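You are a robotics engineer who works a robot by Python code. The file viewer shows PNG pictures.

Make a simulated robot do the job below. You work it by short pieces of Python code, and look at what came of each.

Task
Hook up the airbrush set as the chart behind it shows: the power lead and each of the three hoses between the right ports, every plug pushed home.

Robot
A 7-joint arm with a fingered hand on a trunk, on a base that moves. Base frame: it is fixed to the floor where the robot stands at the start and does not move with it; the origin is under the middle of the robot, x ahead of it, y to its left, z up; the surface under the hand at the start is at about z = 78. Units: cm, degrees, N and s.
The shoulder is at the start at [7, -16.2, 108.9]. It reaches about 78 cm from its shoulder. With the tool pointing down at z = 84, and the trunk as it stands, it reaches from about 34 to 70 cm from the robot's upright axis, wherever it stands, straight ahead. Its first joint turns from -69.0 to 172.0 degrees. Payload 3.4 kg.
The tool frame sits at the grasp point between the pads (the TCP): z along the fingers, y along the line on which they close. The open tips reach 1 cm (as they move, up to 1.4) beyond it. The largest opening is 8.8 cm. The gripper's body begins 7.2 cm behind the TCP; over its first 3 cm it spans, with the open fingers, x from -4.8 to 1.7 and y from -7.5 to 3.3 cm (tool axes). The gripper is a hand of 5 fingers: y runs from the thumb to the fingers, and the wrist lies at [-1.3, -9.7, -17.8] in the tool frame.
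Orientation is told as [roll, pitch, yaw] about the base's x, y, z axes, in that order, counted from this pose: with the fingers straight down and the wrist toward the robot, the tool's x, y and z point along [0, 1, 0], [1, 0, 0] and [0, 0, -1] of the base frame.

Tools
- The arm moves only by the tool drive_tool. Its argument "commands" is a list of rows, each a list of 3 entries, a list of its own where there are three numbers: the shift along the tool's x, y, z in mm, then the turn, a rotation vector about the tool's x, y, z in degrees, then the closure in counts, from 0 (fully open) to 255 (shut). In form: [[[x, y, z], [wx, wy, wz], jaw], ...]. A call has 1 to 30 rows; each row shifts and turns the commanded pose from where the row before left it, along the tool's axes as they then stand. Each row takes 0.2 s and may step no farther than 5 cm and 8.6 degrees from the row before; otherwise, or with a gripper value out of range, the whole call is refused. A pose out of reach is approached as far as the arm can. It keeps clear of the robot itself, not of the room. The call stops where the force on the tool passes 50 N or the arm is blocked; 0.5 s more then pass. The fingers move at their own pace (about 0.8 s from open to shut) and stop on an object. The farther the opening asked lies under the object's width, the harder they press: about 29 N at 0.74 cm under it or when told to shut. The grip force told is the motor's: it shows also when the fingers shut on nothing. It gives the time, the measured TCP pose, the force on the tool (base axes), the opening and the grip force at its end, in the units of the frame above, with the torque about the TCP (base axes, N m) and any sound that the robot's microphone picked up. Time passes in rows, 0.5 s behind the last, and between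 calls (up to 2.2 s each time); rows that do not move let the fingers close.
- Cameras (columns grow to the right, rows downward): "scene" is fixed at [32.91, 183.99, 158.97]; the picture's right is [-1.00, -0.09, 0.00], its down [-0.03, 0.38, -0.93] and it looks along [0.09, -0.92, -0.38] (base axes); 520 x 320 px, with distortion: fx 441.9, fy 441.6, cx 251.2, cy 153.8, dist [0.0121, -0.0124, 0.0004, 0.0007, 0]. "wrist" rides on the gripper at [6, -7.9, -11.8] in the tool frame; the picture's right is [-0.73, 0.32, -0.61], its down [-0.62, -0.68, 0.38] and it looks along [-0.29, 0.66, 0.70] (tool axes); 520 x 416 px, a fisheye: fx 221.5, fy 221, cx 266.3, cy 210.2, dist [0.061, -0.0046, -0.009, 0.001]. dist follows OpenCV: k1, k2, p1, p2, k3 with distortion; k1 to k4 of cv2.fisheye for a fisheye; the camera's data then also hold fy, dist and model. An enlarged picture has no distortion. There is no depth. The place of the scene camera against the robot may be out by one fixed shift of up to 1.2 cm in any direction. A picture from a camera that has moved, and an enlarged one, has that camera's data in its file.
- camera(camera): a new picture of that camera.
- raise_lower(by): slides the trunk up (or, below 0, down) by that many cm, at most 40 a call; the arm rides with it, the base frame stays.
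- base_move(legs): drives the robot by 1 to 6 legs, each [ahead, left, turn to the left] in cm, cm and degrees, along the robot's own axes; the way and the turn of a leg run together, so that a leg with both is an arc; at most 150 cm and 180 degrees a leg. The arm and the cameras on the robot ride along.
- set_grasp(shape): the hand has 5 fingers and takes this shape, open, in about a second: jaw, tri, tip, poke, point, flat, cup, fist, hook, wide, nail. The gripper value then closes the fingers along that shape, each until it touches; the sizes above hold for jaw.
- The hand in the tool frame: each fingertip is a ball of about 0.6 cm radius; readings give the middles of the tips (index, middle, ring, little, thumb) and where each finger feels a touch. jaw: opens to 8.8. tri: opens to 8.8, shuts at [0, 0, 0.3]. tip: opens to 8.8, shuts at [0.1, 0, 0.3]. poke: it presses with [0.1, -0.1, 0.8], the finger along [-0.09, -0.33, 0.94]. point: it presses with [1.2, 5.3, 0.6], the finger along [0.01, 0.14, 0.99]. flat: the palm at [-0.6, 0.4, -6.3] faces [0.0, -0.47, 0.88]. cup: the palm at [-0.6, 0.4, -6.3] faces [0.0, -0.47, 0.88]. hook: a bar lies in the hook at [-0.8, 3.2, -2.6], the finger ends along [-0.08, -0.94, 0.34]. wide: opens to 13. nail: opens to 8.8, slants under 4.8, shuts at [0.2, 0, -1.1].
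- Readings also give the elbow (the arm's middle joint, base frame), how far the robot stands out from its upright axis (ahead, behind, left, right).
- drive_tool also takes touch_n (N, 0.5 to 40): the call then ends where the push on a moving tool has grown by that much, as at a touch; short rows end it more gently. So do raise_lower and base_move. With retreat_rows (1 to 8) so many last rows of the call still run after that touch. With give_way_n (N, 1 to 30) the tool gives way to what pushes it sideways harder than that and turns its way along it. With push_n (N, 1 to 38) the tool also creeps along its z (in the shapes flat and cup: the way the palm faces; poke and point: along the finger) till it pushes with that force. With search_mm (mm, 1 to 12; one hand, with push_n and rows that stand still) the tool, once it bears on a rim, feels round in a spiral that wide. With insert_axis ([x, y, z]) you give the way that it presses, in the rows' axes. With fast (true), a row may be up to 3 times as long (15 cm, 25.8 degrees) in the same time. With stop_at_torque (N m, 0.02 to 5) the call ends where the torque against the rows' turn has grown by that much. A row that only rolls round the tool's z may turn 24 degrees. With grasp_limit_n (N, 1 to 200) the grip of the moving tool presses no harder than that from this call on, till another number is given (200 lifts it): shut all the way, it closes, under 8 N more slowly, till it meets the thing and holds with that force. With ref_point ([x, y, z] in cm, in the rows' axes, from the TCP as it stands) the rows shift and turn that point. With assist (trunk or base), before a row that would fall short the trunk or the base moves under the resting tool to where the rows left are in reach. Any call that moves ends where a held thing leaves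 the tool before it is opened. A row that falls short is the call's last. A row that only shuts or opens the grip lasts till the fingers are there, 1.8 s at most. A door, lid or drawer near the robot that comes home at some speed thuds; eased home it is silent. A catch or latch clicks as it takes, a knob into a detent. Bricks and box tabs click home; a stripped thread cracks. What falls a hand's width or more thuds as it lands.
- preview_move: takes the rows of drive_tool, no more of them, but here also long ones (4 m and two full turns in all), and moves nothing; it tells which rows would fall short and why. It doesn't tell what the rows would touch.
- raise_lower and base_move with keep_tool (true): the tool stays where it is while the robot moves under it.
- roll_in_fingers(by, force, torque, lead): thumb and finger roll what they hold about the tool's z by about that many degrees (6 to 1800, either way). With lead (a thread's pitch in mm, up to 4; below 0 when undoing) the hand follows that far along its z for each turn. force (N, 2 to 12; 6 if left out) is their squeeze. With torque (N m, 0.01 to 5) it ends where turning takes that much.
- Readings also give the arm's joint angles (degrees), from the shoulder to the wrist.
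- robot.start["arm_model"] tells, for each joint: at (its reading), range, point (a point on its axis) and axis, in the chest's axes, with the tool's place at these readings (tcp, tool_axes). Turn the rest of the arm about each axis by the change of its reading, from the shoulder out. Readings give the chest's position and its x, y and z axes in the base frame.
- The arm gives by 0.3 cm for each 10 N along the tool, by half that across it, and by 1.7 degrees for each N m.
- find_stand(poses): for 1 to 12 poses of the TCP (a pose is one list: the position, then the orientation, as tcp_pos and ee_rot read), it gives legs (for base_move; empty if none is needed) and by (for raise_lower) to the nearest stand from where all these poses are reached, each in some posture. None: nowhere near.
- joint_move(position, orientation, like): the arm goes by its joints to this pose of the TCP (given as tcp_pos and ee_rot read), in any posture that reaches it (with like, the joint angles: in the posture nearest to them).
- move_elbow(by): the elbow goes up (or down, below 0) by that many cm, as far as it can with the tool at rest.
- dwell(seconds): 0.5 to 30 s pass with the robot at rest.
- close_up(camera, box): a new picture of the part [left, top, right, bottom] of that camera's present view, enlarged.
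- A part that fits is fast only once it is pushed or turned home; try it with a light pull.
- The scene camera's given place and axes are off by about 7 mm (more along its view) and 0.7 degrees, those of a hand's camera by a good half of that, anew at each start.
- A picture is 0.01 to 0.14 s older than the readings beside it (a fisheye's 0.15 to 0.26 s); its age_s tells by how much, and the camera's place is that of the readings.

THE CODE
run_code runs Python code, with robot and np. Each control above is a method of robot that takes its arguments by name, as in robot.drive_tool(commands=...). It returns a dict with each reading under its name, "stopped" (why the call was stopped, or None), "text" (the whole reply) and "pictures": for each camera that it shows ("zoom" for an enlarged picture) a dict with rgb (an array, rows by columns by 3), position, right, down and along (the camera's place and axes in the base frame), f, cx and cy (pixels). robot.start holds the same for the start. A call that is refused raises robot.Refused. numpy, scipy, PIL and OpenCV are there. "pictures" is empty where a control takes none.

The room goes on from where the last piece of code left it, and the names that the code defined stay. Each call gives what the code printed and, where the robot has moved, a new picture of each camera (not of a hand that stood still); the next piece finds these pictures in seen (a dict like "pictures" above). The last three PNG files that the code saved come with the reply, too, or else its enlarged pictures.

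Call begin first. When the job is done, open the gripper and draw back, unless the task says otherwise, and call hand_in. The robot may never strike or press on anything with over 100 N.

Request:
begin()

```text
The code runs in /workdir/runs/start0.
clock: 0.0
tcp_pos: [37.77, -39.69, 113.02]
ee_rot: [0.2, 0.0, 0.1]
contact_force: [-0.7, -0.5, 0.4]
wrist_torque: [-0.01, 0.0, 0.01]
grip_width: 8.77
finger_force: 0.1
shape: jaw
fingertips: [[0.42, 4.91, 0.23], [-0.91, 5.01, 0.35], [-2.29, 4.99, 0.01], [-3.6, 4.8, -1.56], [0.05, -4.95, 0.04]]
joint angles: [15.3, 146.9, -24.6, 105.7, -27.2, 42.5, 163.8]
elbow: [2.61, -34.35, 133.61]
trunk travel left (down, up): [-57.5, 36.5]
robot x, y, heading: [-0.12, 0.29, -0.0]
stands out: [44.1, 26.1, 26.1, 45.5]
chest position: [-0.08, -0.2, 108.89]
chest axes: [[1.0, 0.0, 0.0002], [0.0, 1.0, 0.0021], [-0.0002, -0.0021, 1.0]]
at 0 s; pictures: scene, wrist
```

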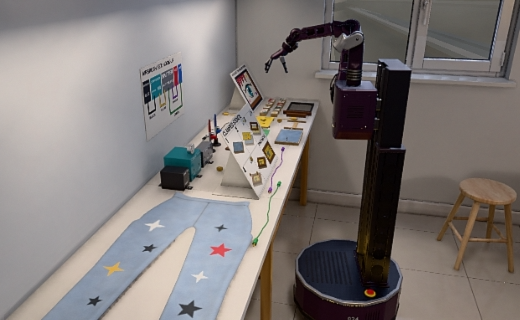

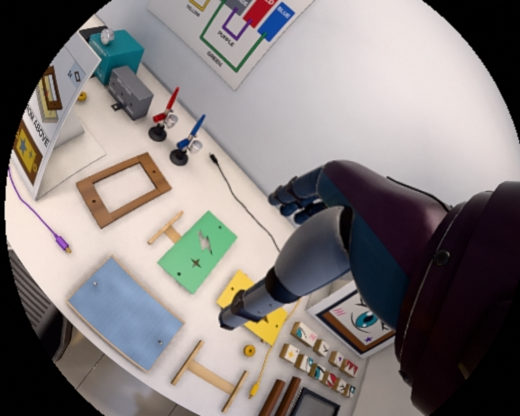

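```python
import numpy as np, cv2
from PIL import Image
print(robot.start.keys())
for k,v in robot.start['pictures'].items():
    print(k,{a:(b if a!='rgb' else b.shape) for a,b in v.items()})
print(robot.start['arm_model'])
r=robot.close_up(camera='scene',box=[130,45,200,145])
print(r['text']); print({a:(b if a!='rgb' else b.shape) for a,b in r['pictures']['zoom'].items()})
r=robot.close_up(camera='scene',box=[150,100,260,200])
r=robot.close_up(camera='scene',box=[220,130,320,260])
```

```text
dict_keys(['stopped', 'text', 'clock', 'tcp_pos', 'ee_rot', 'contact_force', 'wrist_torque', 'grip_width', 'finger_force', 'shape', 'fingertips', 'joint angles', 'elbow', 'trunk travel left (down, up)', 'robot x, y, heading', 'stands out', 'chest position', 'chest axes', 'pictures', 'arm_model'])
scene {'position': array([ 32.91, 183.99, 158.97]), 'right': array([-0.9958, -0.0921,  0.    ]), 'down': array([-0.0347,  0.3755, -0.9262]), 'along': array([ 0.0853, -0.9222, -0.3771]), 'f': 441.9, 'cx': 251.2, 'cy': 153.8, 'fy': 441.6, 'dist': array([ 0.0121, -0.0124,  0.0004,  0.0007,  0.    ]), 'model': 'radial', 'age_s': 0.095, 'rgb': (320, 520, 3)}
wrist {'position': array([ 29.72, -33.81, 124.82]), 'right': array([ 0.3232, -0.7255,  0.6076]), 'down': array([-0.6805, -0.6243, -0.3836]), 'along': array([ 0.6576, -0.2894, -0.6955]), 'f': 221.5, 'cx': 266.3, 'cy': 210.2, 'fy': 221.0, 'dist': array([ 0.061 , -0.0046, -0.009 ,  0.001 ]), 'model': 'fisheye', 'age_s': 0.196, 'rgb': (416, 520, 3)}
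{'at': [15.3, 146.87, -24.63, 105.69, -27.16, 42.45, 163.83], 'range': [[-66.0, 170.0], [-23.0, 147.0], [-147.0, 147.0], [2.0, 144.0], [-164.0, 164.0], [-81.0, 81.0], [-172.0, 172.0]], 'point': [[7.02, -9.28, 0.02], [7.02, -15.94, 0.03], [4.98, -20.99, 7.53], [2.87, -33.77, 25.08], [11.02, -37.11, 25.66], [28.1, -40.46, 22.13], [31.4, -40.47, 17.74]], 'axis': [[0.0, -1.0, 0.0021], [-0.9646, -0.0006, -0.2636], [-0.2208, -0.5449, 0.8089], [0.271, 0.7625, 0.5875], [0.9617, -0.1886, -0.1988], [0.2225, 0.9609, 0.1646], [0.6016, -0.0025, -0.7988]], 'slides': [False, False, False, False, False, False, False], 'tcp': [37.78, -39.25, 4.34], 'tool_axes': [[0.0, 1.0, -0.0031], [1.0, 0.0, -0.0002], [-0.0002, -0.0031, -1.0]]}
3.21 times; it has an f, cx and cy of its own
{'position': array([ 32.91, 183.99, 158.97]), 'right': array([-0.9958, -0.0921,  0.    ]), 'down': array([-0.0347,  0.3755, -0.9262]), 'along': array([ 0.0853, -0.9222, -0.3771]), 'f': 1418.0, 'cx': 536.4, 'cy': 349.1, 'age_s': 0.095, 'rgb': (321, 520, 3)}
at 0 s; pictures: 002_zoom.png, 003_zoom.png, 004_zoom.png
```

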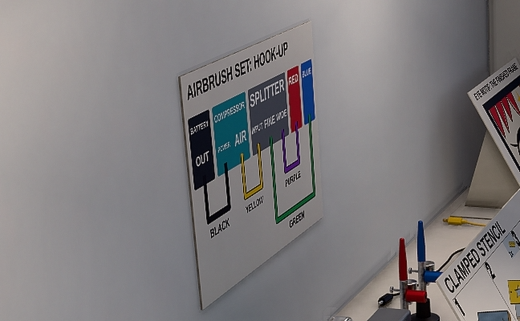

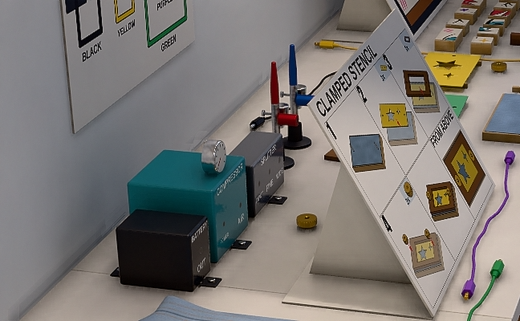

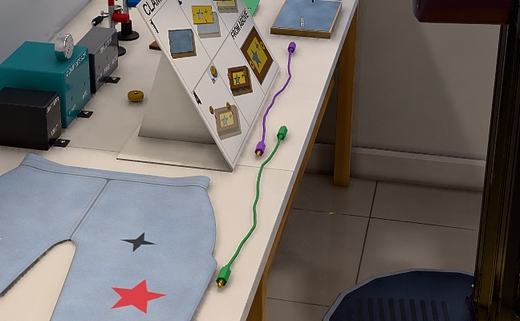

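```python
r=robot.close_up(camera='scene',box=[138,52,188,142])
Image.fromarray(r['pictures']['zoom']['rgb']).resize((1040,642),Image.LANCZOS).save('a.png')
r=robot.close_up(camera='wrist',box=[60,0,260,180])
Image.fromarray(r['pictures']['zoom']['rgb']).resize((1040,832),Image.LANCZOS).save('b.png')
r=robot.camera(camera='wrist')
Image.fromarray(r['pictures']['wrist']['rgb']).resize((1040,832),Image.LANCZOS).save('c.png')
```

```text
at 0 s; pictures: a.png, b.png, c.png
```

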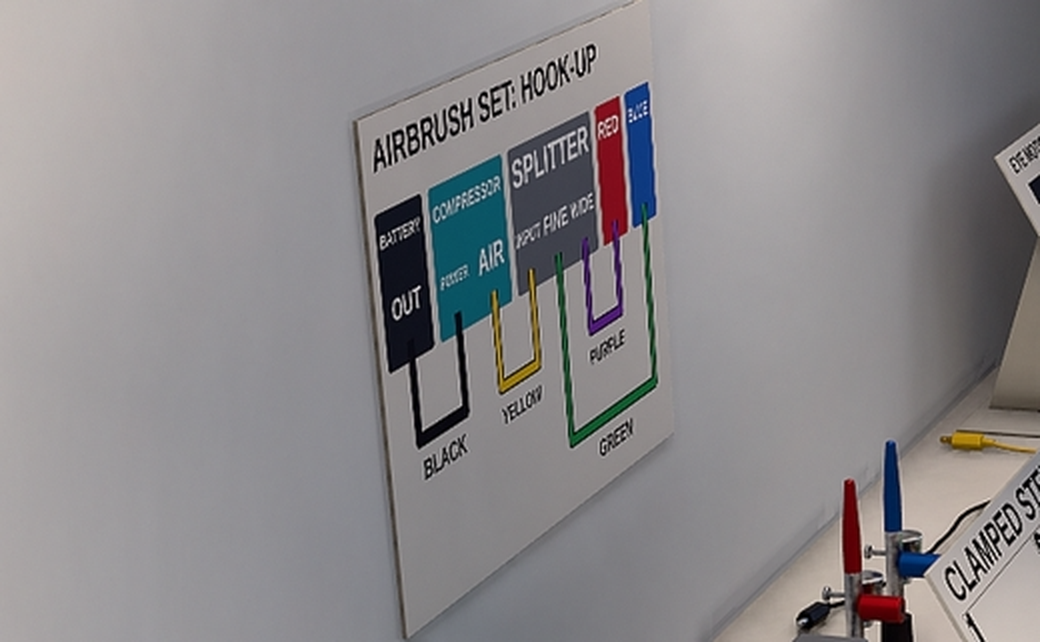

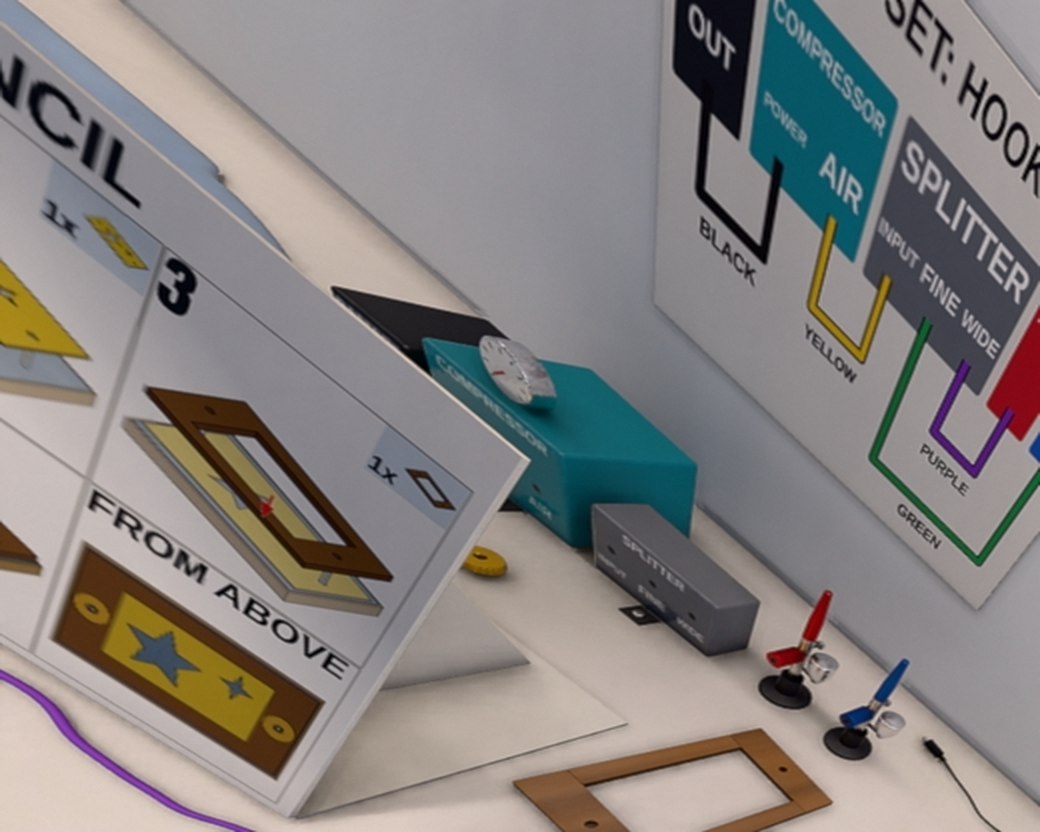

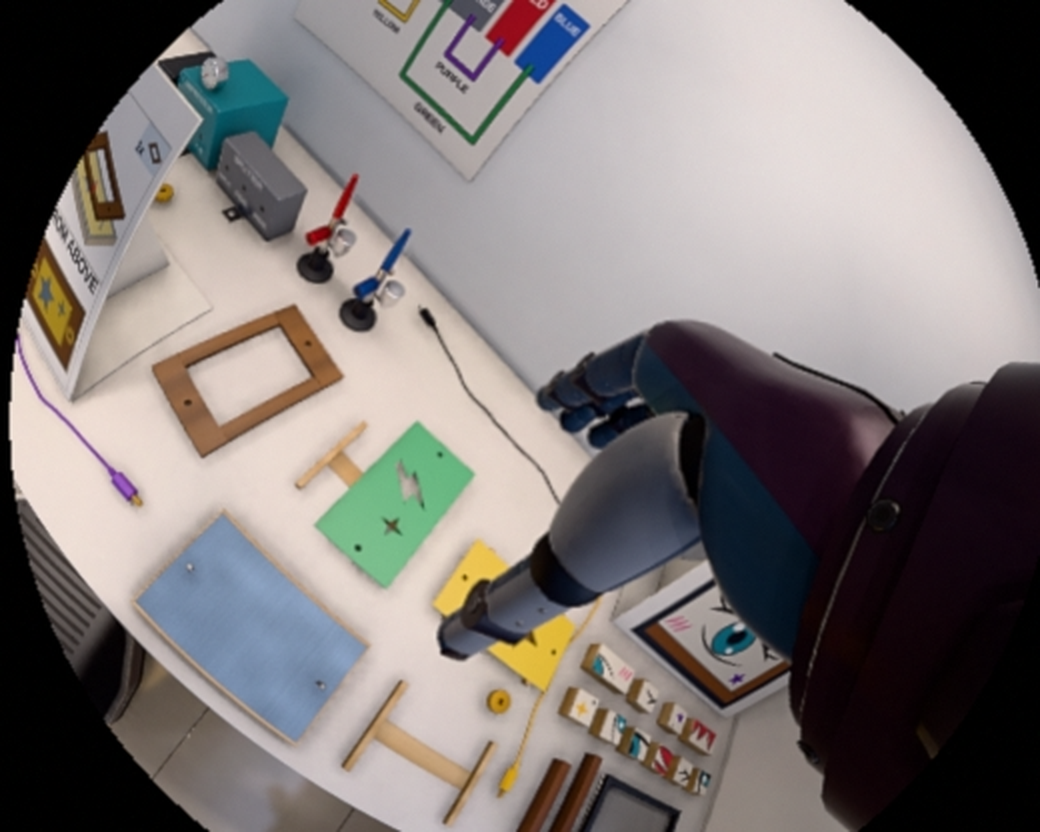

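```python
from scipy.spatial.transform import Rotation as Rot
import pickle, os
def ray(p,u,v):
    f=p['f']; fy=p.get('fy',f); m=p.get('model',None)
    K=np.array([[f,0,p['cx']],[0,fy,p['cy']],[0,0,1.]])
    if m=='fisheye':
        x=(u-p['cx'])/f; y=(v-p['cy'])/fy; rd=np.hypot(x,y); th=rd; k=p['dist']
        for i in range(20):
            g=th*(1+k[0]*th**2+k[1]*th**4+k[2]*th**6+k[3]*th**8)-rd
            dg=1+3*k[0]*th**2+5*k[1]*th**4+7*k[2]*th**6+9*k[3]*th**8
            th-=g/dg
        d=np.array([np.sin(th)*x/max(rd,1e-9),np.sin(th)*y/max(rd,1e-9),np.cos(th)])
    elif m=='radial':
        q=cv2.undistortPoints(np.array([[[u,v]]],float),K,np.array(p['dist'],float))[0,0]
        d=np.array([q[0],q[1],1.])
    else:
        d=np.array([(u-p['cx'])/f,(v-p['cy'])/fy,1.])
    d=d[0]*np.array(p['right'])+d[1]*np.array(p['down'])+d[2]*np.array(p['along'])
    return np.array(p['position'],float),d/np.linalg.norm(d)
def proj(p,P):
    P=np.asarray(P,float); sh=P.shape[:-1]; Q=P.reshape(-1,3)-np.array(p['position'])
    c=np.stack([Q@np.array(p['right']),Q@np.array(p['down']),Q@np.array(p['along'])],1)
    f=p['f']; fy=p.get('fy',f); m=p.get('model',None)
    if m=='fisheye':
        r=np.hypot(c[:,0],c[:,1]); th=np.arctan2(r,c[:,2]); k=p['dist']
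        rd=th*(1+k[0]*th**2+k[1]*th**4+k[2]*th**6+k[3]*th**8)
        rd=np.where(th>1.6,10,rd)
        x=rd*c[:,0]/np.maximum(r,1e-9); y=rd*c[:,1]/np.maximum(r,1e-9)
    else:
        z=np.where(c[:,2]>1e-3,c[:,2],1e-3)
        x=c[:,0]/z; y=c[:,1]/z
        if m=='radial':
            k1,k2,p1,p2,k3=p['dist']; r2=np.minimum(x*x+y*y,2); s=1+k1*r2+k2*r2**2+k3*r2**3
            x,y=x*s+2*p1*x*y+p2*(r2+2*x*x),y*s+p1*(r2+2*y*y)+2*p2*x*y
    return np.stack([f*x+p['cx'],fy*y+p['cy']],1).reshape(sh+(2,))
def onz(p,u,v,z=78.):
    o,d=ray(p,u,v); return o+d*(z-o[2])/d[2]
def tri(rays):
    A=np.zeros((3,3));b=np.zeros(3)
    for o,d in rays:
        M=np.eye(3)-np.outer(d,d);A+=M;b+=M@o
    P=np.linalg.solve(A,b)
    return P,[float(np.linalg.norm(np.cross(P-o,d))) for o,d in rays]
def ortho(p,xr,yr,z=78.,s=8,grid=10):
    # picture up = +x, picture left = +y
    xs=np.arange(xr[1],xr[0],-1/s); ys=np.arange(yr[1],yr[0],-1/s)
    X,Y=np.meshgrid(xs,ys,indexing='ij')
    uv=proj(p,np.stack([X,Y,np.full_like(X,z)],-1)).astype(np.float32)
    im=cv2.remap(p['rgb'],uv[...,0],uv[...,1],cv2.INTER_CUBIC)
    im=np.ascontiguousarray(im)
    if grid:
        ov=im.copy()
        for x in np.arange(np.ceil(xr[0]/grid)*grid,xr[1],grid):
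            r=int(round((xr[1]-x)*s)); cv2.line(ov,(0,r),(im.shape[1],r),(0,0,255),1)
        for y in np.arange(np.ceil(yr[0]/grid)*grid,yr[1],grid):
            c=int(round((yr[1]-y)*s)); cv2.line(ov,(c,0),(c,im.shape[0]),(0,0,255),1)
        im=cv2.addWeighted(ov,0.3,im,0.7,0)
        for x in np.arange(np.ceil(xr[0]/grid)*grid,xr[1],grid):
            r=int(round((xr[1]-x)*s)); cv2.putText(im,'%g'%x,(2,r-2),0,0.4,(255,0,0),1)
        for y in np.arange(np.ceil(yr[0]/grid)*grid,yr[1],grid):
            c=int(round((yr[1]-y)*s)); cv2.putText(im,'%g'%y,(c+2,12),0,0.4,(255,0,0),1)
    return im
def save(im,name,k=1):
    im=Image.fromarray(im)
    if k!=1: im=im.resize((int(im.width*k),int(im.height*k)),Image.LANCZOS)
    im.save(name)
w0=robot.start['pictures']['wrist']; s0=robot.start['pictures']['scene']
save(ortho(w0,(20,100),(-100,50),s=7),'a.png')
save(ortho(s0,(20,100),(-100,70),s=6),'b.png')
save(s0['rgb'],'c.png',2.5)
```

```text
at 0 s; pictures: a.png, b.png, c.png
```

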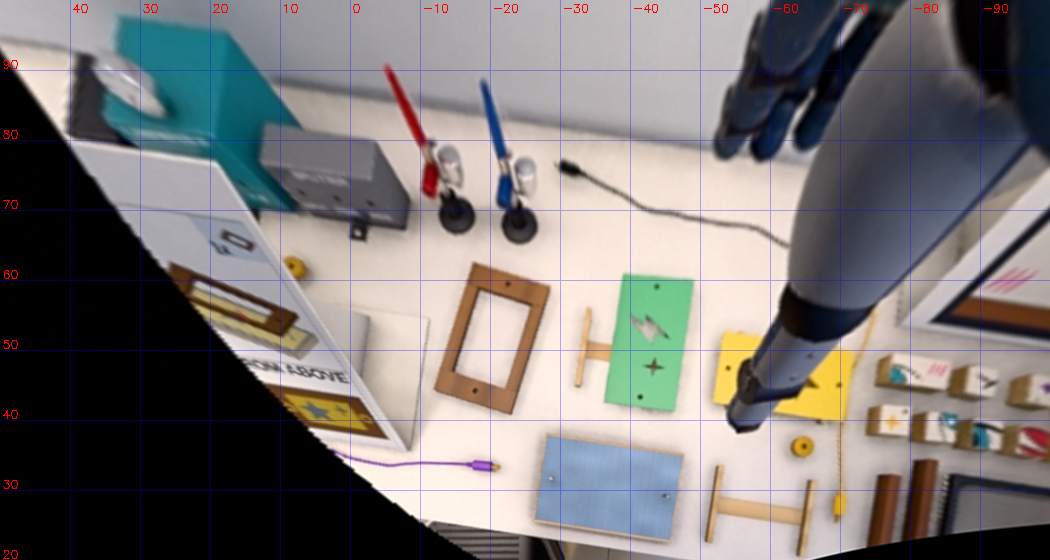

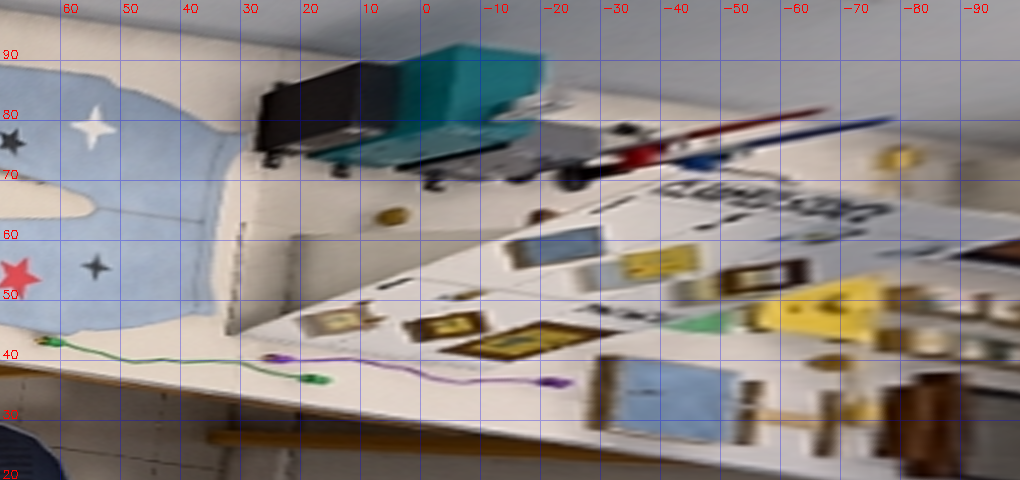

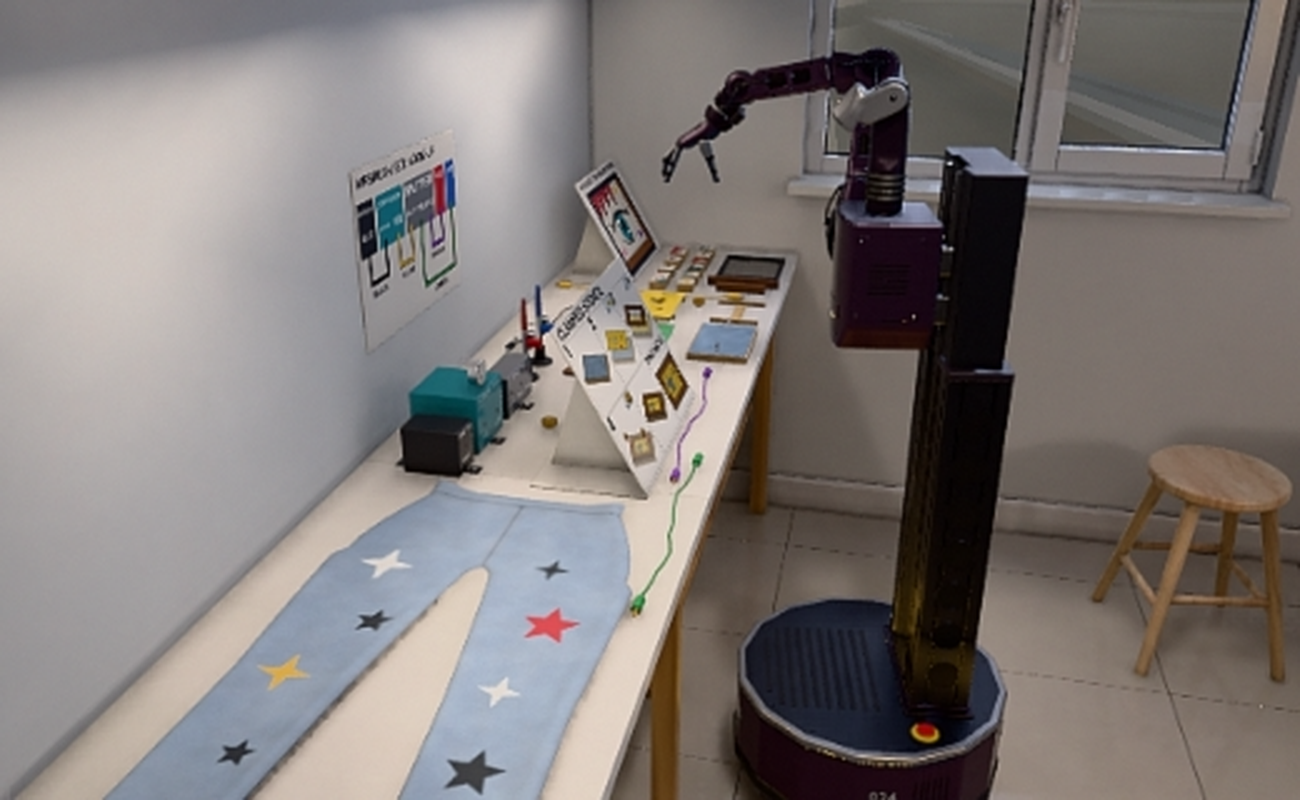

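```python
R0=np.array([[0,1,0],[1,0,0],[0,0,-1.]])
def e2R(e): return Rot.from_euler('xyz',e,degrees=True).as_matrix()@R0
def R2e(R): return Rot.from_matrix(R@R0.T).as_euler('xyz',degrees=True)
ST={'last':robot.start}
def upd(r):
    if 'tcp_pos' in r: ST['last']=r
    return r
def pose():
    r=ST['last']; return np.array(r['tcp_pos'],float),e2R(r['ee_rot'])
def brief(r):
    print('t',r.get('clock'),'stop',r.get('stopped'),'pos',r.get('tcp_pos'),'rot',r.get('ee_rot'),'F',r.get('contact_force'),'T',r.get('wrist_torque'),'w',r.get('grip_width'),'ff',r.get('finger_force'))
    print('   q',r.get('joint angles'),'elb',r.get('elbow'),'base',r.get('robot x, y, heading'),'chest',r.get('chest position'))
JAW={'v':0}
def mkrows(p0,Ra,p1,Rb,step=4.0,astep=7.0,jaw=None,n=None):
    jaw=JAW['v'] if jaw is None else jaw
    rv=Rot.from_matrix(Ra.T@Rb).as_rotvec()
    if n is None: n=int(max(1,np.ceil(np.linalg.norm(p1-p0)/step-1e-6),np.ceil(np.degrees(np.linalg.norm(rv))/astep-1e-6)))
    rows=[];R=Ra.copy();dR=Rot.from_rotvec(rv/n).as_matrix()
    for i in range(n):
        rows.append([[float(x) for x in R.T@((p1-p0)/n)*10],[float(x) for x in np.degrees(rv/n)],int(jaw)])
        R=R@dR
    return rows
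def asR(e):
    e=np.asarray(e,float); return e if e.shape==(3,3) else e2R(e)
def goto(p=None,e=None,step=4.0,astep=7.0,jaw=None,quiet=False,**kw):
    p0,Ra=pose()
    p1=p0 if p is None else np.array(p,float); Rb=Ra if e is None else asR(e)
    if jaw is not None: JAW['v']=jaw
    rows=mkrows(p0,Ra,p1,Rb,step,astep)
    while rows:
        r=upd(robot.drive_tool(commands=rows[:30],**kw)); rows=rows[30:]
        if r['stopped']: break
    if not quiet or r['stopped']: brief(r)
    return r
def prev(p,e):
    p0,Ra=pose(); rows=mkrows(p0,Ra,np.array(p,float),asR(e))
    if len(rows)>30: rows=mkrows(p0,Ra,np.array(p,float),asR(e),n=30)
    r=robot.preview_move(commands=rows); print(r['text']); return r
print('sign top right',tri([ray(w0,101,60),ray(s0,619/2.5,255/2.5)]))
print('sign bottom right',onz(w0,37,199))
print('sign bottom left',onz(s0,646/2.5,497/2.5))
print('leg',onz(s0,759/2.5,513/2.5,0))
print('red tip',tri([ray(w0,355/2,176/2),ray(s0,524/2.5,299/2.5)]))
print('blue tip',tri([ray(w0,408/2,230/2),ray(s0,538/2.5,286/2.5)]))
for z in [0,20,40,60,70]: print('near leg',z,proj(s0,[36,62,z])*2.5)
for y in [50,60,70,80]:
    o,d=ray(s0,665/2.5,700/2.5); print(y,o+d*(y-o[1])/d[1])
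print(robot.find_stand(poses=[[72,25,83,0,0,-97],[68,-20,86,0,0,-97]])['text'])
print(robot.find_stand(poses=[[72,25,83,0,0,-97]])['text'])
print(robot.find_stand(poses=[[72,25,83,0,0,83]])['text'])
```

```text
sign top right (array([ 51.74163104, -10.11963976, 104.3050116 ]), [1.0288006367938678, 1.0288006367938565])
sign bottom right [36.11572689 -8.5097527  78.        ]
sign bottom left [44.16807715 31.91950847 78.        ]
leg [  20.86705171 -107.64442453    0.        ]
red tip (array([ 70.75732762, -14.85928055,  93.92155343]), [0.7933428368257229, 0.7933428368257096])
blue tip (array([ 69.62785732, -23.95310794,  93.7995491 ]), [0.7465630336660987, 0.7465630336661043])
near leg 0 [ 680.62159805 1034.43176047]
near leg 20 [682.91342448 939.56923648]
near leg 40 [685.42858704 835.69491984]
near leg 60 [688.20798375 721.5442533 ]
near leg 70 [689.71255884 660.13831346]
50 [39.81212405 50.         53.91386066]
60 [39.29700172 60.         61.75445618]
70 [38.78187939 70.         69.5950517 ]
80 [38.26675707 80.         77.43564722]
legs: [[15.0, 7.5, 0.0], [0.0, 0.0, 60.0]]
by: 0.0
legs: [[22.5, 60.0, 0.0]]
by: 0.0
legs: [[15.0, 7.5, 0.0], [0.0, 0.0, 30.0]]
by: -10.0
at 0 s; pictures: scene, wrist
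```

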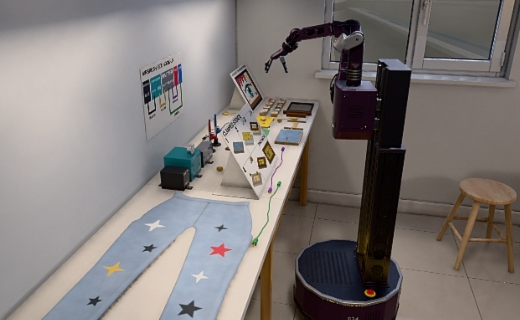

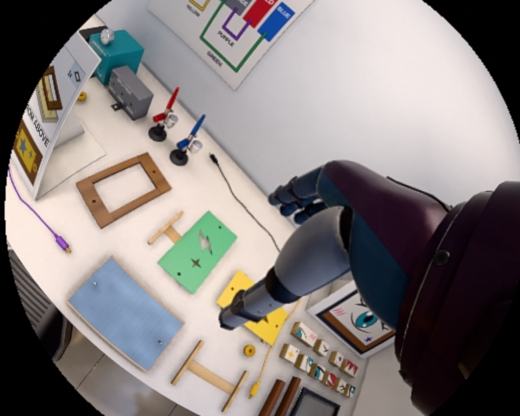

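```python
PICS=[]
def snap(name=None,k=2):
    r=robot.camera(camera='wrist'); p=r['pictures']['wrist']; p['tcp'],p['R']=pose(); PICS.append(p)
    if name: save(p['rgb'],name,k)
    return p
def zoom(P,half=40,name=None,k=2,cam='wrist'):
    # enlarged picture around a 3D point or a pixel
    if len(P)==3:
        p=robot.camera(camera=cam)['pictures'][cam]; u,v=proj(p,P)
    else: u,v=P
    W,H=(520,416) if cam=='wrist' else (520,320)
    hv=half*H/W
    u=min(max(u,half),W-half); v=min(max(v,hv),H-hv)
    r=robot.close_up(camera=cam,box=[float(u-half),float(v-hv),float(u+half),float(v+hv)])
    z=r['pictures']['zoom']; z['tcp'],z['R']=pose(); PICS.append(z)
    if name: save(z['rgb'],name,k)
    return z
r=upd(robot.raise_lower(by=8)); brief(r)
prev([45,-50,116],[0,0,-45])
prev([45,-50,116],[0,0,45])
prev([45,-60,116],[0,10,0])
```

```text
t 1.6 stop None pos [37.76, -39.74, 121.11] rot [0.2, 0.0, 0.1] F [0.8, 0.1, 0.4] T [0.0, 0.01, 0.01] w 8.77 ff 0.0
   q [15.3, 146.9, -24.7, 105.7, -27.0, 42.5, 163.7] elb [2.82, -34.11, 141.88] base [-0.12, 0.29, -0.0] chest [-0.06, -0.26, 116.73]
would fall short: row 2, 3, 4, 5, 6, 7 (row 2: joint 2, 7 at its end (1 is at the shoulder); short by 1.4 cm and 5.0 degrees; another posture of the arm reaches the last pose; with assist the robot looks for a place from which the rows are in reach)
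fingertips at the last pose, as now bent (base frame): [[48.8, -53.0, 115.8], [47.9, -54.1, 115.7], [46.9, -55.0, 116.0], [45.8, -55.8, 117.6], [41.5, -46.3, 115.9]]
would fall short: row 7 (row 7: joint 6 at its end (1 is at the shoulder); short by 0.7 cm and 2.0 degrees; the last pose is in reach with the trunk moved by 10.0 cm; with assist the robot looks for a place from which the rows are in reach)
fingertips at the last pose, as now bent (base frame): [[48.1, -46.1, 115.8], [49.1, -47.0, 115.7], [50.1, -48.0, 116.0], [50.9, -49.1, 117.6], [41.4, -53.4, 115.9]]
would fall short: row 6 (row 6: joint 6 at its end (1 is at the shoulder); short by 1.0 cm and 0.0 degrees; the last pose is in reach with the trunk moved by 5.0 cm; with assist the robot looks for a place from which the rows are in reach)
fingertips at the last pose, as now bent (base frame): [[49.8, -59.4, 115.0], [49.8, -60.8, 114.9], [49.9, -62.2, 115.2], [50.0, -63.5, 116.8], [40.0, -59.9, 116.8]]
at 2 s; pictures: scene, wrist
```

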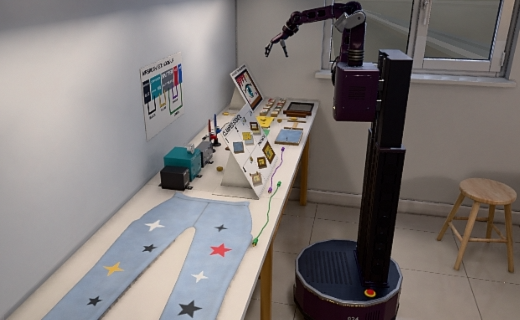

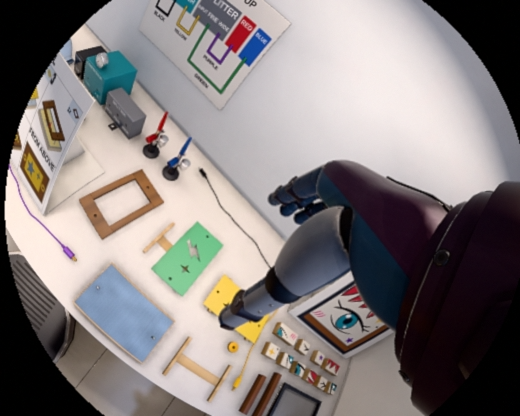

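```python
AM=robot.start['arm_model']
Q0=np.array(AM['at']); QR=np.array(AM['range']); PT=np.array(AM['point']); AX=np.array(AM['axis']); AX=AX/np.linalg.norm(AX,axis=1)[:,None]
TCP0=np.array(AM['tcp']); TA=np.array(AM['tool_axes']).T
def rod(a,t):
    K=np.array([[0,-a[2],a[1]],[a[2],0,-a[0]],[-a[1],a[0],0]]); return np.eye(3)+np.sin(t)*K+(1-np.cos(t))*K@K
def fk(q,full=False):
    R=np.eye(3);t=np.zeros(3);pts=[];axs=[]
    for i in range(7):
        pts.append(R@PT[i]+t); axs.append(R@AX[i])
        Ri=rod(AX[i],np.radians(q[i]-Q0[i]))
        t=R@(PT[i]-Ri@PT[i])+t; R=R@Ri
    if full: return R@TCP0+t,R@TA,np.array(pts),np.array(axs)
    return R@TCP0+t,R@TA
def chest(r=None):
    r=r or ST['last']; return np.array(r['chest position'],float),np.array(r['chest axes'],float).T
c,C=chest(); p,R=fk(ST['last']['joint angles']); print(c+C@p,R2e(C@R),pose()[0])
print(fk(Q0,True)[2])
for s in ['tip','nail']:
    r=upd(robot.set_grasp(shape=s)); print(r['fingertips'],r['grip_width'])
    r=upd(robot.drive_tool(commands=[[[0,0,0],[0,0,0],215]])); print(r['fingertips'],r['grip_width'])
    a=snap(); z=zoom(pose()[0]+[-3,0,8],half=45,cam='scene')
    save(np.vstack([a['rgb'],z['rgb']]),s+'.png',1.6)
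```

```text
[ 37.6866719  -39.50844521 120.96248056] [0.03027144 0.0694096  0.02184682] [ 37.76 -39.74 121.11]
[[ 7.020e+00 -9.280e+00  2.000e-02]
 [ 7.020e+00 -1.594e+01  3.000e-02]
 [ 4.980e+00 -2.099e+01  7.530e+00]
 [ 2.870e+00 -3.377e+01  2.508e+01]
 [ 1.102e+01 -3.711e+01  2.566e+01]
 [ 2.810e+01 -4.046e+01  2.213e+01]
 [ 3.140e+01 -4.047e+01  1.774e+01]]
[[-0.01, 4.83, 0.24], [-0.69, -0.31, -3.78], [-2.15, -0.64, -4.28], [-3.1, -0.85, -4.59], [0.05, -4.95, 0.04]] 8.54
[[0.01, 1.17, 0.24], [-0.7, -0.36, -4.01], [-2.11, -0.6, -4.73], [-3.13, -0.65, -5.2], [0.02, -1.29, 0.22]] 1.27
[[0.0, 4.86, 0.19], [-0.7, -0.36, -4.01], [-2.11, -0.6, -4.73], [-3.13, -0.65, -5.2], [0.0, -4.9, 0.22]] 8.11
[[0.15, 1.33, -0.98], [-0.7, -0.36, -4.01], [-2.12, -0.59, -4.6], [-3.13, -0.65, -5.2], [0.2, -1.34, -1.18]] 1.23
at 8 s; pictures: scene, wrist, tip.png, nail.png
```

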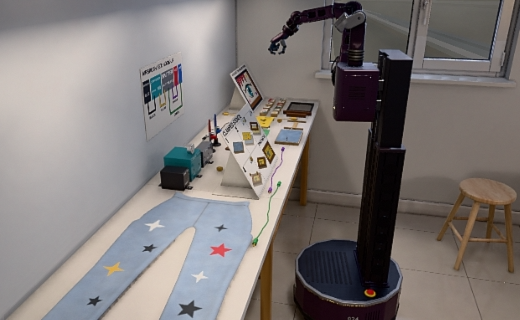

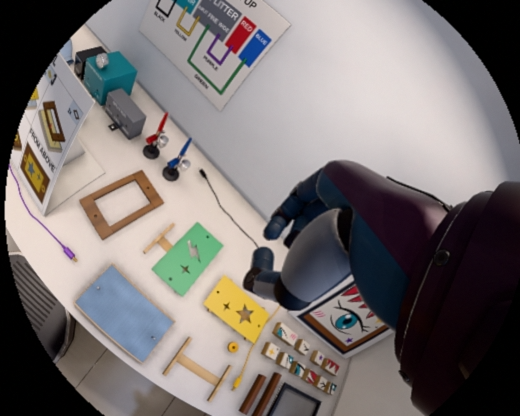

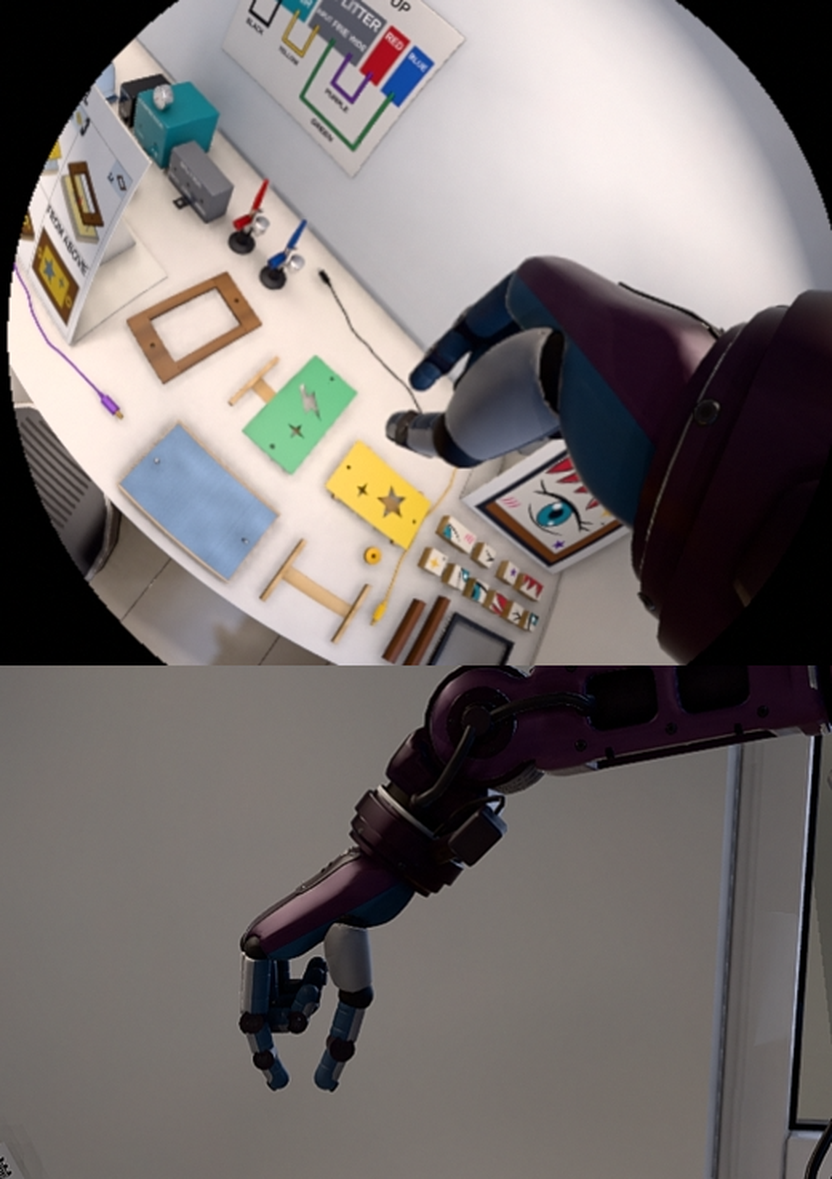

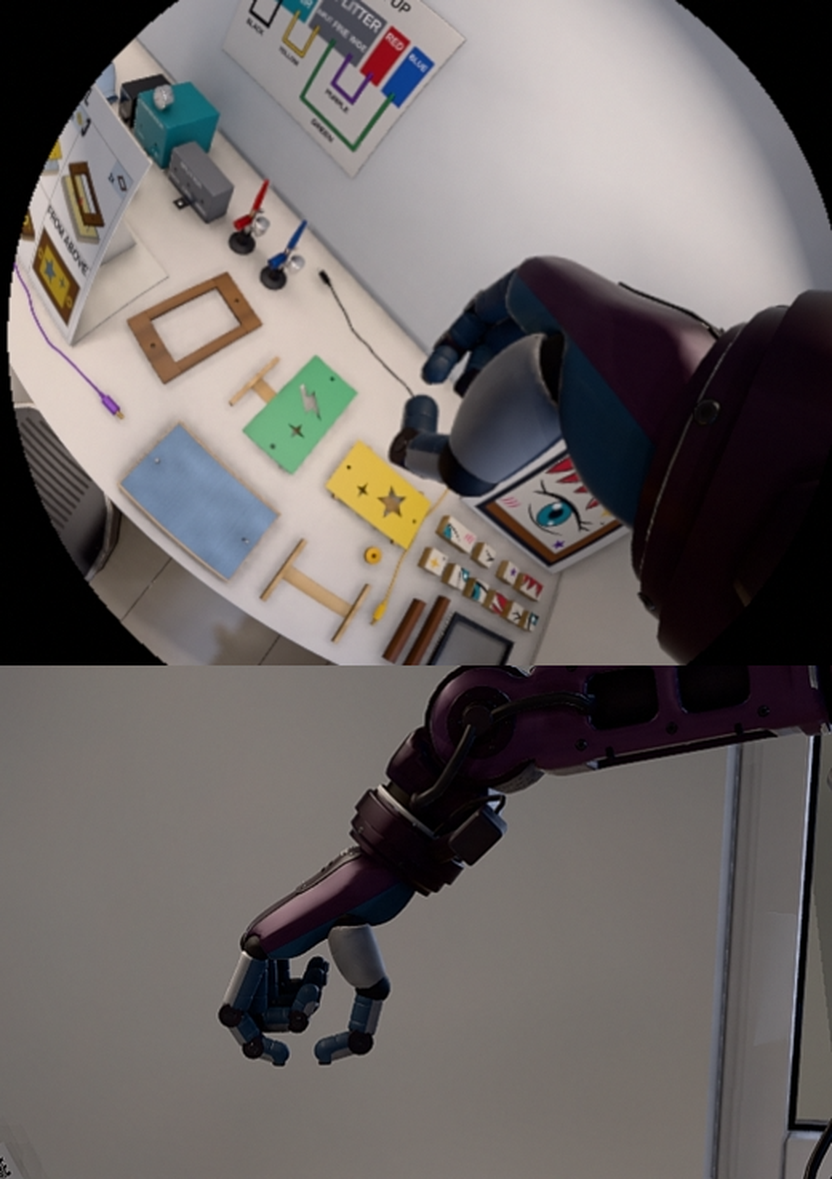

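```python
r=upd(robot.set_grasp(shape='tip')); JAW['v']=230; goto(quiet=True)
a=zoom([33.5,-19,78.7],half=22); b=zoom([76,-31,78.7],half=22); c=zoom([27.5,-70,78.7],half=22); d=zoom([70,-2,82],half=30)
save(np.vstack([np.hstack([a['rgb'],b['rgb']]),np.hstack([c['rgb'],d['rgb']])]),'a.png')
print(a['f'],d['f'])
```

```text
1107.2 1066.6
at 12 s; pictures: scene, wrist, a.png
```

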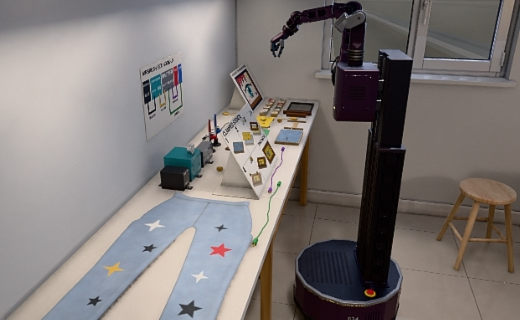

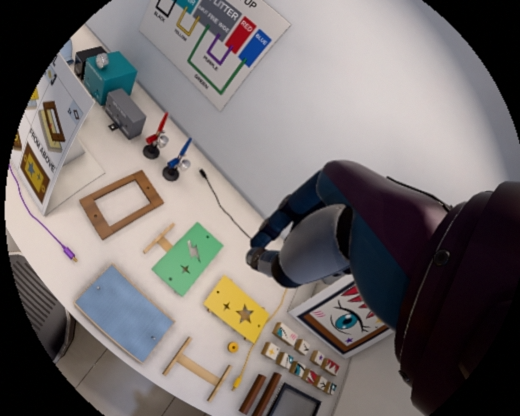

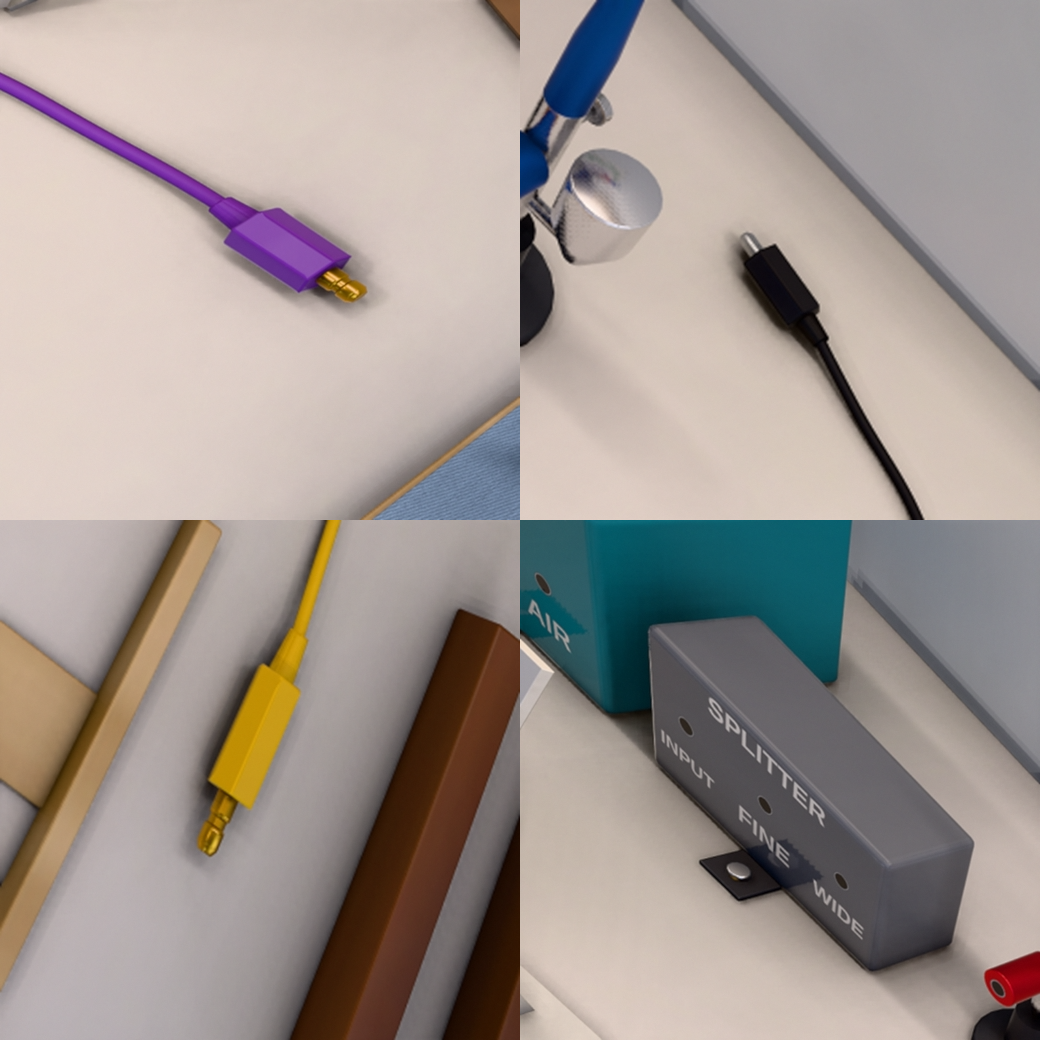

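```python
from scipy.optimize import least_squares
def Rz(a): return Rot.from_euler('z',a,degrees=True).as_matrix()
def ik(p,R,q0,c=None,C=None,it=60):
    if c is None: c,C=chest()
    pl=C.T@(np.array(p,float)-c); Rl=C.T@asR(R); q=np.array(q0,float)
    for k in range(it):
        t,Rr,pts,axs=fk(q,True)
        e=np.r_[pl-t,30*Rot.from_matrix(Rl@Rr.T).as_rotvec()]
        if np.linalg.norm(e)<0.02: return q,True
        J=np.vstack([np.cross(axs,t-pts).T,30*axs.T])
        for _ in range(3):
            dq=np.degrees(J.T@np.linalg.solve(J@J.T+2*np.eye(6),e))
            bad=((q<=QR[:,0]+1e-6)&(dq<0))|((q>=QR[:,1]-1e-6)&(dq>0))
            if not bad.any(): break
            J[:,bad]=0
        m=np.abs(dq).max()
        if m>20: dq*=20/m
        q=np.clip(q+dq,QR[:,0],QR[:,1])
    return q,False
def margin(q): return float(np.minimum(q-QR[:,0],QR[:,1]-q).min())
def armpts(q,c=None,C=None):
    if c is None: c,C=chest()
    t,R,pts,axs=fk(q,True)
    return c+C@t,C@R,c+pts@C.T
def spheres(q,c=None,C=None):
    t,R,P=armpts(q,c,C); S=[]
    for s in np.linspace(0,1,7): S.append(('upper',P[1]+(P[3]-P[1])*s,5.0))
    for s in np.linspace(0,1,9): S.append(('fore',P[3]+(P[5]-P[3])*s,4.5))
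    for v,r,n in [([-1.3,-9.7,-17.8],4.5,'wrist'),([-1.3,-6.5,-13.4],3.8,'flange'),([-1.3,-4.5,-11.0],3.8,'flange'),([-1.3,-1.5,-9],3.3,'palm'),([-1.3,1.0,-7.5],3.2,'palm'),([6.5,-8.7,-12.6],2.8,'cam'),([-1.5,1,-4.5],2.5,'fing'),([0,-2.6,-5],1.5,'thumb')]:
        S.append((n,t+R@np.array(v),r))
    return S
# table frame: u = towards the wall, v = to the left
TH=-6.7
def tb(P): return np.asarray(P,float)@Rz(TH)
def dbox(P,c,R,h):
    d=np.abs((P-c)@R)-h; return np.linalg.norm(np.maximum(d,0))+min(d.max(),0)
OBS={}
def addplate(name,a,b,c,t=0.3):
    a,b,c=[np.array(x,float) for x in (a,b,c)]; u=b-a; v=c-a; v=v-u*(u@v)/(u@u); n=np.cross(u,v)
    OBS[name]=(a+u/2+v/2,np.stack([x/np.linalg.norm(x) for x in (u,v,n)],1),np.array([np.linalg.norm(u)/2,np.linalg.norm(v)/2,t]))
def addbox(name,c,h,yaw=None): OBS[name]=(np.array(c,float),Rz(TH if yaw is None else yaw),np.array(h,float))
addplate('sign',[36.3,-8.5,78],[42,32,78],[51.7,-10.1,104.3])
addbox('table',[59,0,76],[30,200,2]); addbox('wall',[96.5,0,120],[10,200,100])
def clear(q,c=None,C=None,n=3,skip=()):
    out=[]
    for nm,P,r in spheres(q,c,C):
        for o,(cc,RR,h) in OBS.items():
            if o in skip: continue
            out.append((round(float(dbox(P,cc,RR,h)-r),1),nm,o))
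    out.sort(); res=[];seen_=set()
    for x in out:
        if (x[1],x[2]) not in seen_: res.append(x); seen_.add((x[1],x[2]))
        if len(res)>=n: break
    return res
def sols(p,R,c=None,C=None,N=40,seed=0):
    rng=np.random.default_rng(seed); out=[]
    for i in range(N):
        q,ok=ik(p,R,QR[:,0]+(QR[:,1]-QR[:,0])*(0.15+0.7*rng.random(7)),c,C)
        if ok: out.append(q)
    out.sort(key=lambda q:-margin(q)); return out
def stand(x,y,h,zc): return np.array([x,y,zc],float),Rz(h)
def show(p,R,c=None,C=None,N=40,top=6):
    for q in sols(p,R,c,C,N)[:top]:
        print(np.round(q).astype(int),'m',round(margin(q)),'elb',np.round(armpts(q,c,C)[2][3]),clear(q,c,C))
def Rplug(yaw,lean=0,roll=0):
    # plug points along 'yaw' (deg from base x); hand leaned back by 'lean'
    return Rz(yaw)@Rot.from_euler('x',roll,degrees=True).as_matrix()@Rot.from_euler('y',-lean,degrees=True).as_matrix()@e2R([0,0,-90])
print(np.round(Rplug(0,20),2))
for st in [(18,25,0,125),(18,25,0,118),(20,30,0,125)]:
    print(st); show([72,17,83],Rplug(-7,15),*stand(*st))
```

```text
[[ 0.94  0.    0.34]
 [ 0.   -1.    0.  ]
 [ 0.34  0.   -0.94]]
(18, 25, 0, 125)
[  81   -4 -141   58  -95   75   -6] m 6 elb [ 55.  13. 118.] [(2.2, 'fore', 'sign'), (6.4, 'wrist', 'sign'), (6.5, 'fing', 'table')]
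[  78   -1 -131   58 -104   81   -7] m 0 elb [ 55.  12. 117.] [(1.9, 'fore', 'sign'), (6.4, 'wrist', 'sign'), (6.5, 'fing', 'table')]
(18, 25, 0, 118)
[  94   -2 -141   72  -89   77   -4] m 4 elb [ 56.  12. 118.] [(2.5, 'fore', 'sign'), (6.4, 'wrist', 'sign'), (6.5, 'fing', 'table')]
[  91    0 -136   72  -94   81   -4] m 0 elb [ 56.  11. 117.] [(2.5, 'fore', 'sign'), (6.4, 'wrist', 'sign'), (6.5, 'fing', 'table')]
(20, 30, 0, 125)
[  82    7 -137   73 -105   77    0] m 4 elb [ 57.  12. 119.] [(3.2, 'fore', 'sign'), (6.4, 'wrist', 'sign'), (6.5, 'fing', 'table')]
[  80    9 -131   73 -109   81   -2] m 0 elb [ 57.  11. 118.] [(3.0, 'fore', 'sign'), (6.4, 'wrist', 'sign'), (6.5, 'fing', 'table')]
at 12 s; pictures: none, as the robot has not moved
```

```python
def selfmotion(q,p,R,c,C,step=4.,n=60):
    # trace the self-motion both ways
    out=[q]
    for sg in (1,-1):
        qq=q.copy(); last=None
        for k in range(n):
            t,Rr,pts,axs=fk(qq,True); J=np.vstack([np.cross(axs,t-pts).T,30*axs.T])
            v=np.linalg.svd(J)[2][-1]
            if last is None: v=v*sg*np.sign(v[np.argmax(np.abs(v))])
            elif v@last<0: v=-v
            last=v; q2=qq+v*step*2
            if margin(q2)<0: break
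            q2,ok=ik(p,R,q2,c,C,it=8)
            if not ok: break
            qq=q2; out.append(qq)
    return out
def best(p,R,c=None,C=None,N=14,useclear=True,seeds=None):
    if c is None: c,C=chest()
    fam=[]
    ss=sols(p,R,c,C,N) if seeds is None else [q for q,ok in [ik(p,R,s,c,C) for s in seeds] if ok]
    for q in ss:
        if any(np.abs(np.array(f)-q).max(1).min()<10 for f in fam): continue
        fam.append(selfmotion(q,p,R,c,C))
    res=[]
    for f in fam:
        if useclear: sc=[min(margin(q),25)/5+min(clear(q,c,C,1,skip=('table',))[0][0],5) for q in f]
        else: sc=[margin(q) for q in f]
        res.append((max(sc),f[int(np.argmax(sc))],len(f)))
    res.sort(key=lambda x:-x[0]); return res
def show(p,R,c=None,C=None,N=14):
    for s,q,n in best(p,R,c,C,N):
        print('  ',np.round(q).astype(int),'m',round(margin(q)),'n',n,'elb',np.round(armpts(q,c,C)[2][3]),clear(q,c,C,2,skip=('table',)))
import time; t0=time.time()
for st in [(18,25,0,125),(20,40,0,125),(18,40,-30,125),(18,30,-30,125),(18,10,30,125),(20,30,0,135),(20,30,0,112)]:
    print(st); show([72,17,83],Rplug(-7,15),*stand(*st))
print('survey'); show([48,-65,112],[0,0,-60])
show([55,-25,112],[0,0,-20])
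print(time.time()-t0)
```

```text
(18, 25, 0, 125)
(20, 40, 0, 125)
   [  77   27 -124   79   58  -81  172] m 0 n 1 elb [ 55.  12. 117.] [(2.0, 'fore', 'sign'), (6.4, 'wrist', 'sign')]
   [ 26 -23  27  79 -65 -74  86] m 0 n 2 elb [ 42.  35. 100.] [(-3.7, 'fore', 'sign'), (6.4, 'upper', 'sign')]
   [ 26 -22  26  79 116  75 -94] m 1 n 2 elb [ 42.  35. 100.] [(-3.8, 'fore', 'sign'), (6.4, 'upper', 'sign')]
(18, 40, -30, 125)
(18, 30, -30, 125)
(18, 10, 30, 125)
(20, 30, 0, 135)
   [ 29 -18   8  43 119  74 -57] m 5 n 7 elb [ 44.  23. 110.] [(-3.4, 'fore', 'sign'), (6.4, 'wrist', 'sign')]
   [ 29 -17   6  43 -60 -74 123] m 6 n 7 elb [ 44.  23. 110.] [(-3.5, 'fore', 'sign'), (6.4, 'wrist', 'sign')]
(20, 30, 0, 112)
survey
   [ 116   30  102   40 -118  -55  -10] m 26 n 20 elb [ 30. -34. 127.] [(27.8, 'cam', 'wall'), (27.8, 'palm', 'wall')]
   [-43 124  16  40 111 -58  33] m 23 n 20 elb [ 21. -41. 128.] [(27.8, 'cam', 'wall'), (27.8, 'palm', 'wall')]
   [ -43  124   15   40  -68   57 -147] m 23 n 24 elb [ 21. -41. 128.] [(27.8, 'cam', 'wall'), (27.8, 'palm', 'wall')]
   [ 129   63 -133   40  -93   67 -146] m 14 n 13 elb [ 21. -43. 125.] [(27.8, 'cam', 'wall'), (27.8, 'palm', 'wall')]
   [ 129   63 -133   40   87  -67   35] m 14 n 13 elb [ 21. -43. 125.] [(27.8, 'cam', 'wall'), (27.8, 'palm', 'wall')]
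   [ 132   39  143   40    0   46 -169] m 3 n 3 elb [ 26. -37. 131.] [(27.8, 'cam', 'wall'), (27.8, 'palm', 'wall')]
   [ -53  146  -51   40 -157  -47    2] m 1 n 3 elb [ 27. -36. 130.] [(27.8, 'cam', 'wall'), (27.8, 'palm', 'wall')]
   [ 137   47 -132  100  -95   65 -111] m 15 n 8 elb [ 24. -37. 132.] [(17.0, 'thumb', 'sign'), (18.0, 'fing', 'sign')]
   [ -42  133   47  100  -95   65 -111] m 14 n 11 elb [ 24. -37. 132.] [(17.0, 'thumb', 'sign'), (18.0, 'fing', 'sign')]
   [ 135   48 -129  100   83  -67   69] m 14 n 8 elb [ 24. -38. 131.] [(17.0, 'thumb', 'sign'), (18.0, 'fing', 'sign')]
   [-42 133  47 100  85 -65  69] m 14 n 10 elb [ 24. -37. 132.] [(17.0, 'thumb', 'sign'), (18.0, 'fing', 'sign')]
   [143 -20 143 100  66  32 138] m 3 n 3 elb [ 26.  -7. 139.] [(17.0, 'thumb', 'sign'), (18.0, 'fing', 'sign')]
   [ 143  -20  142  100 -112  -33  -43] m 3 n 3 elb [ 27.  -7. 139.] [(17.0, 'thumb', 'sign'), (18.0, 'fing', 'sign')]
3.75788950920105
at 12 s; pictures: none, as the robot has not moved
```

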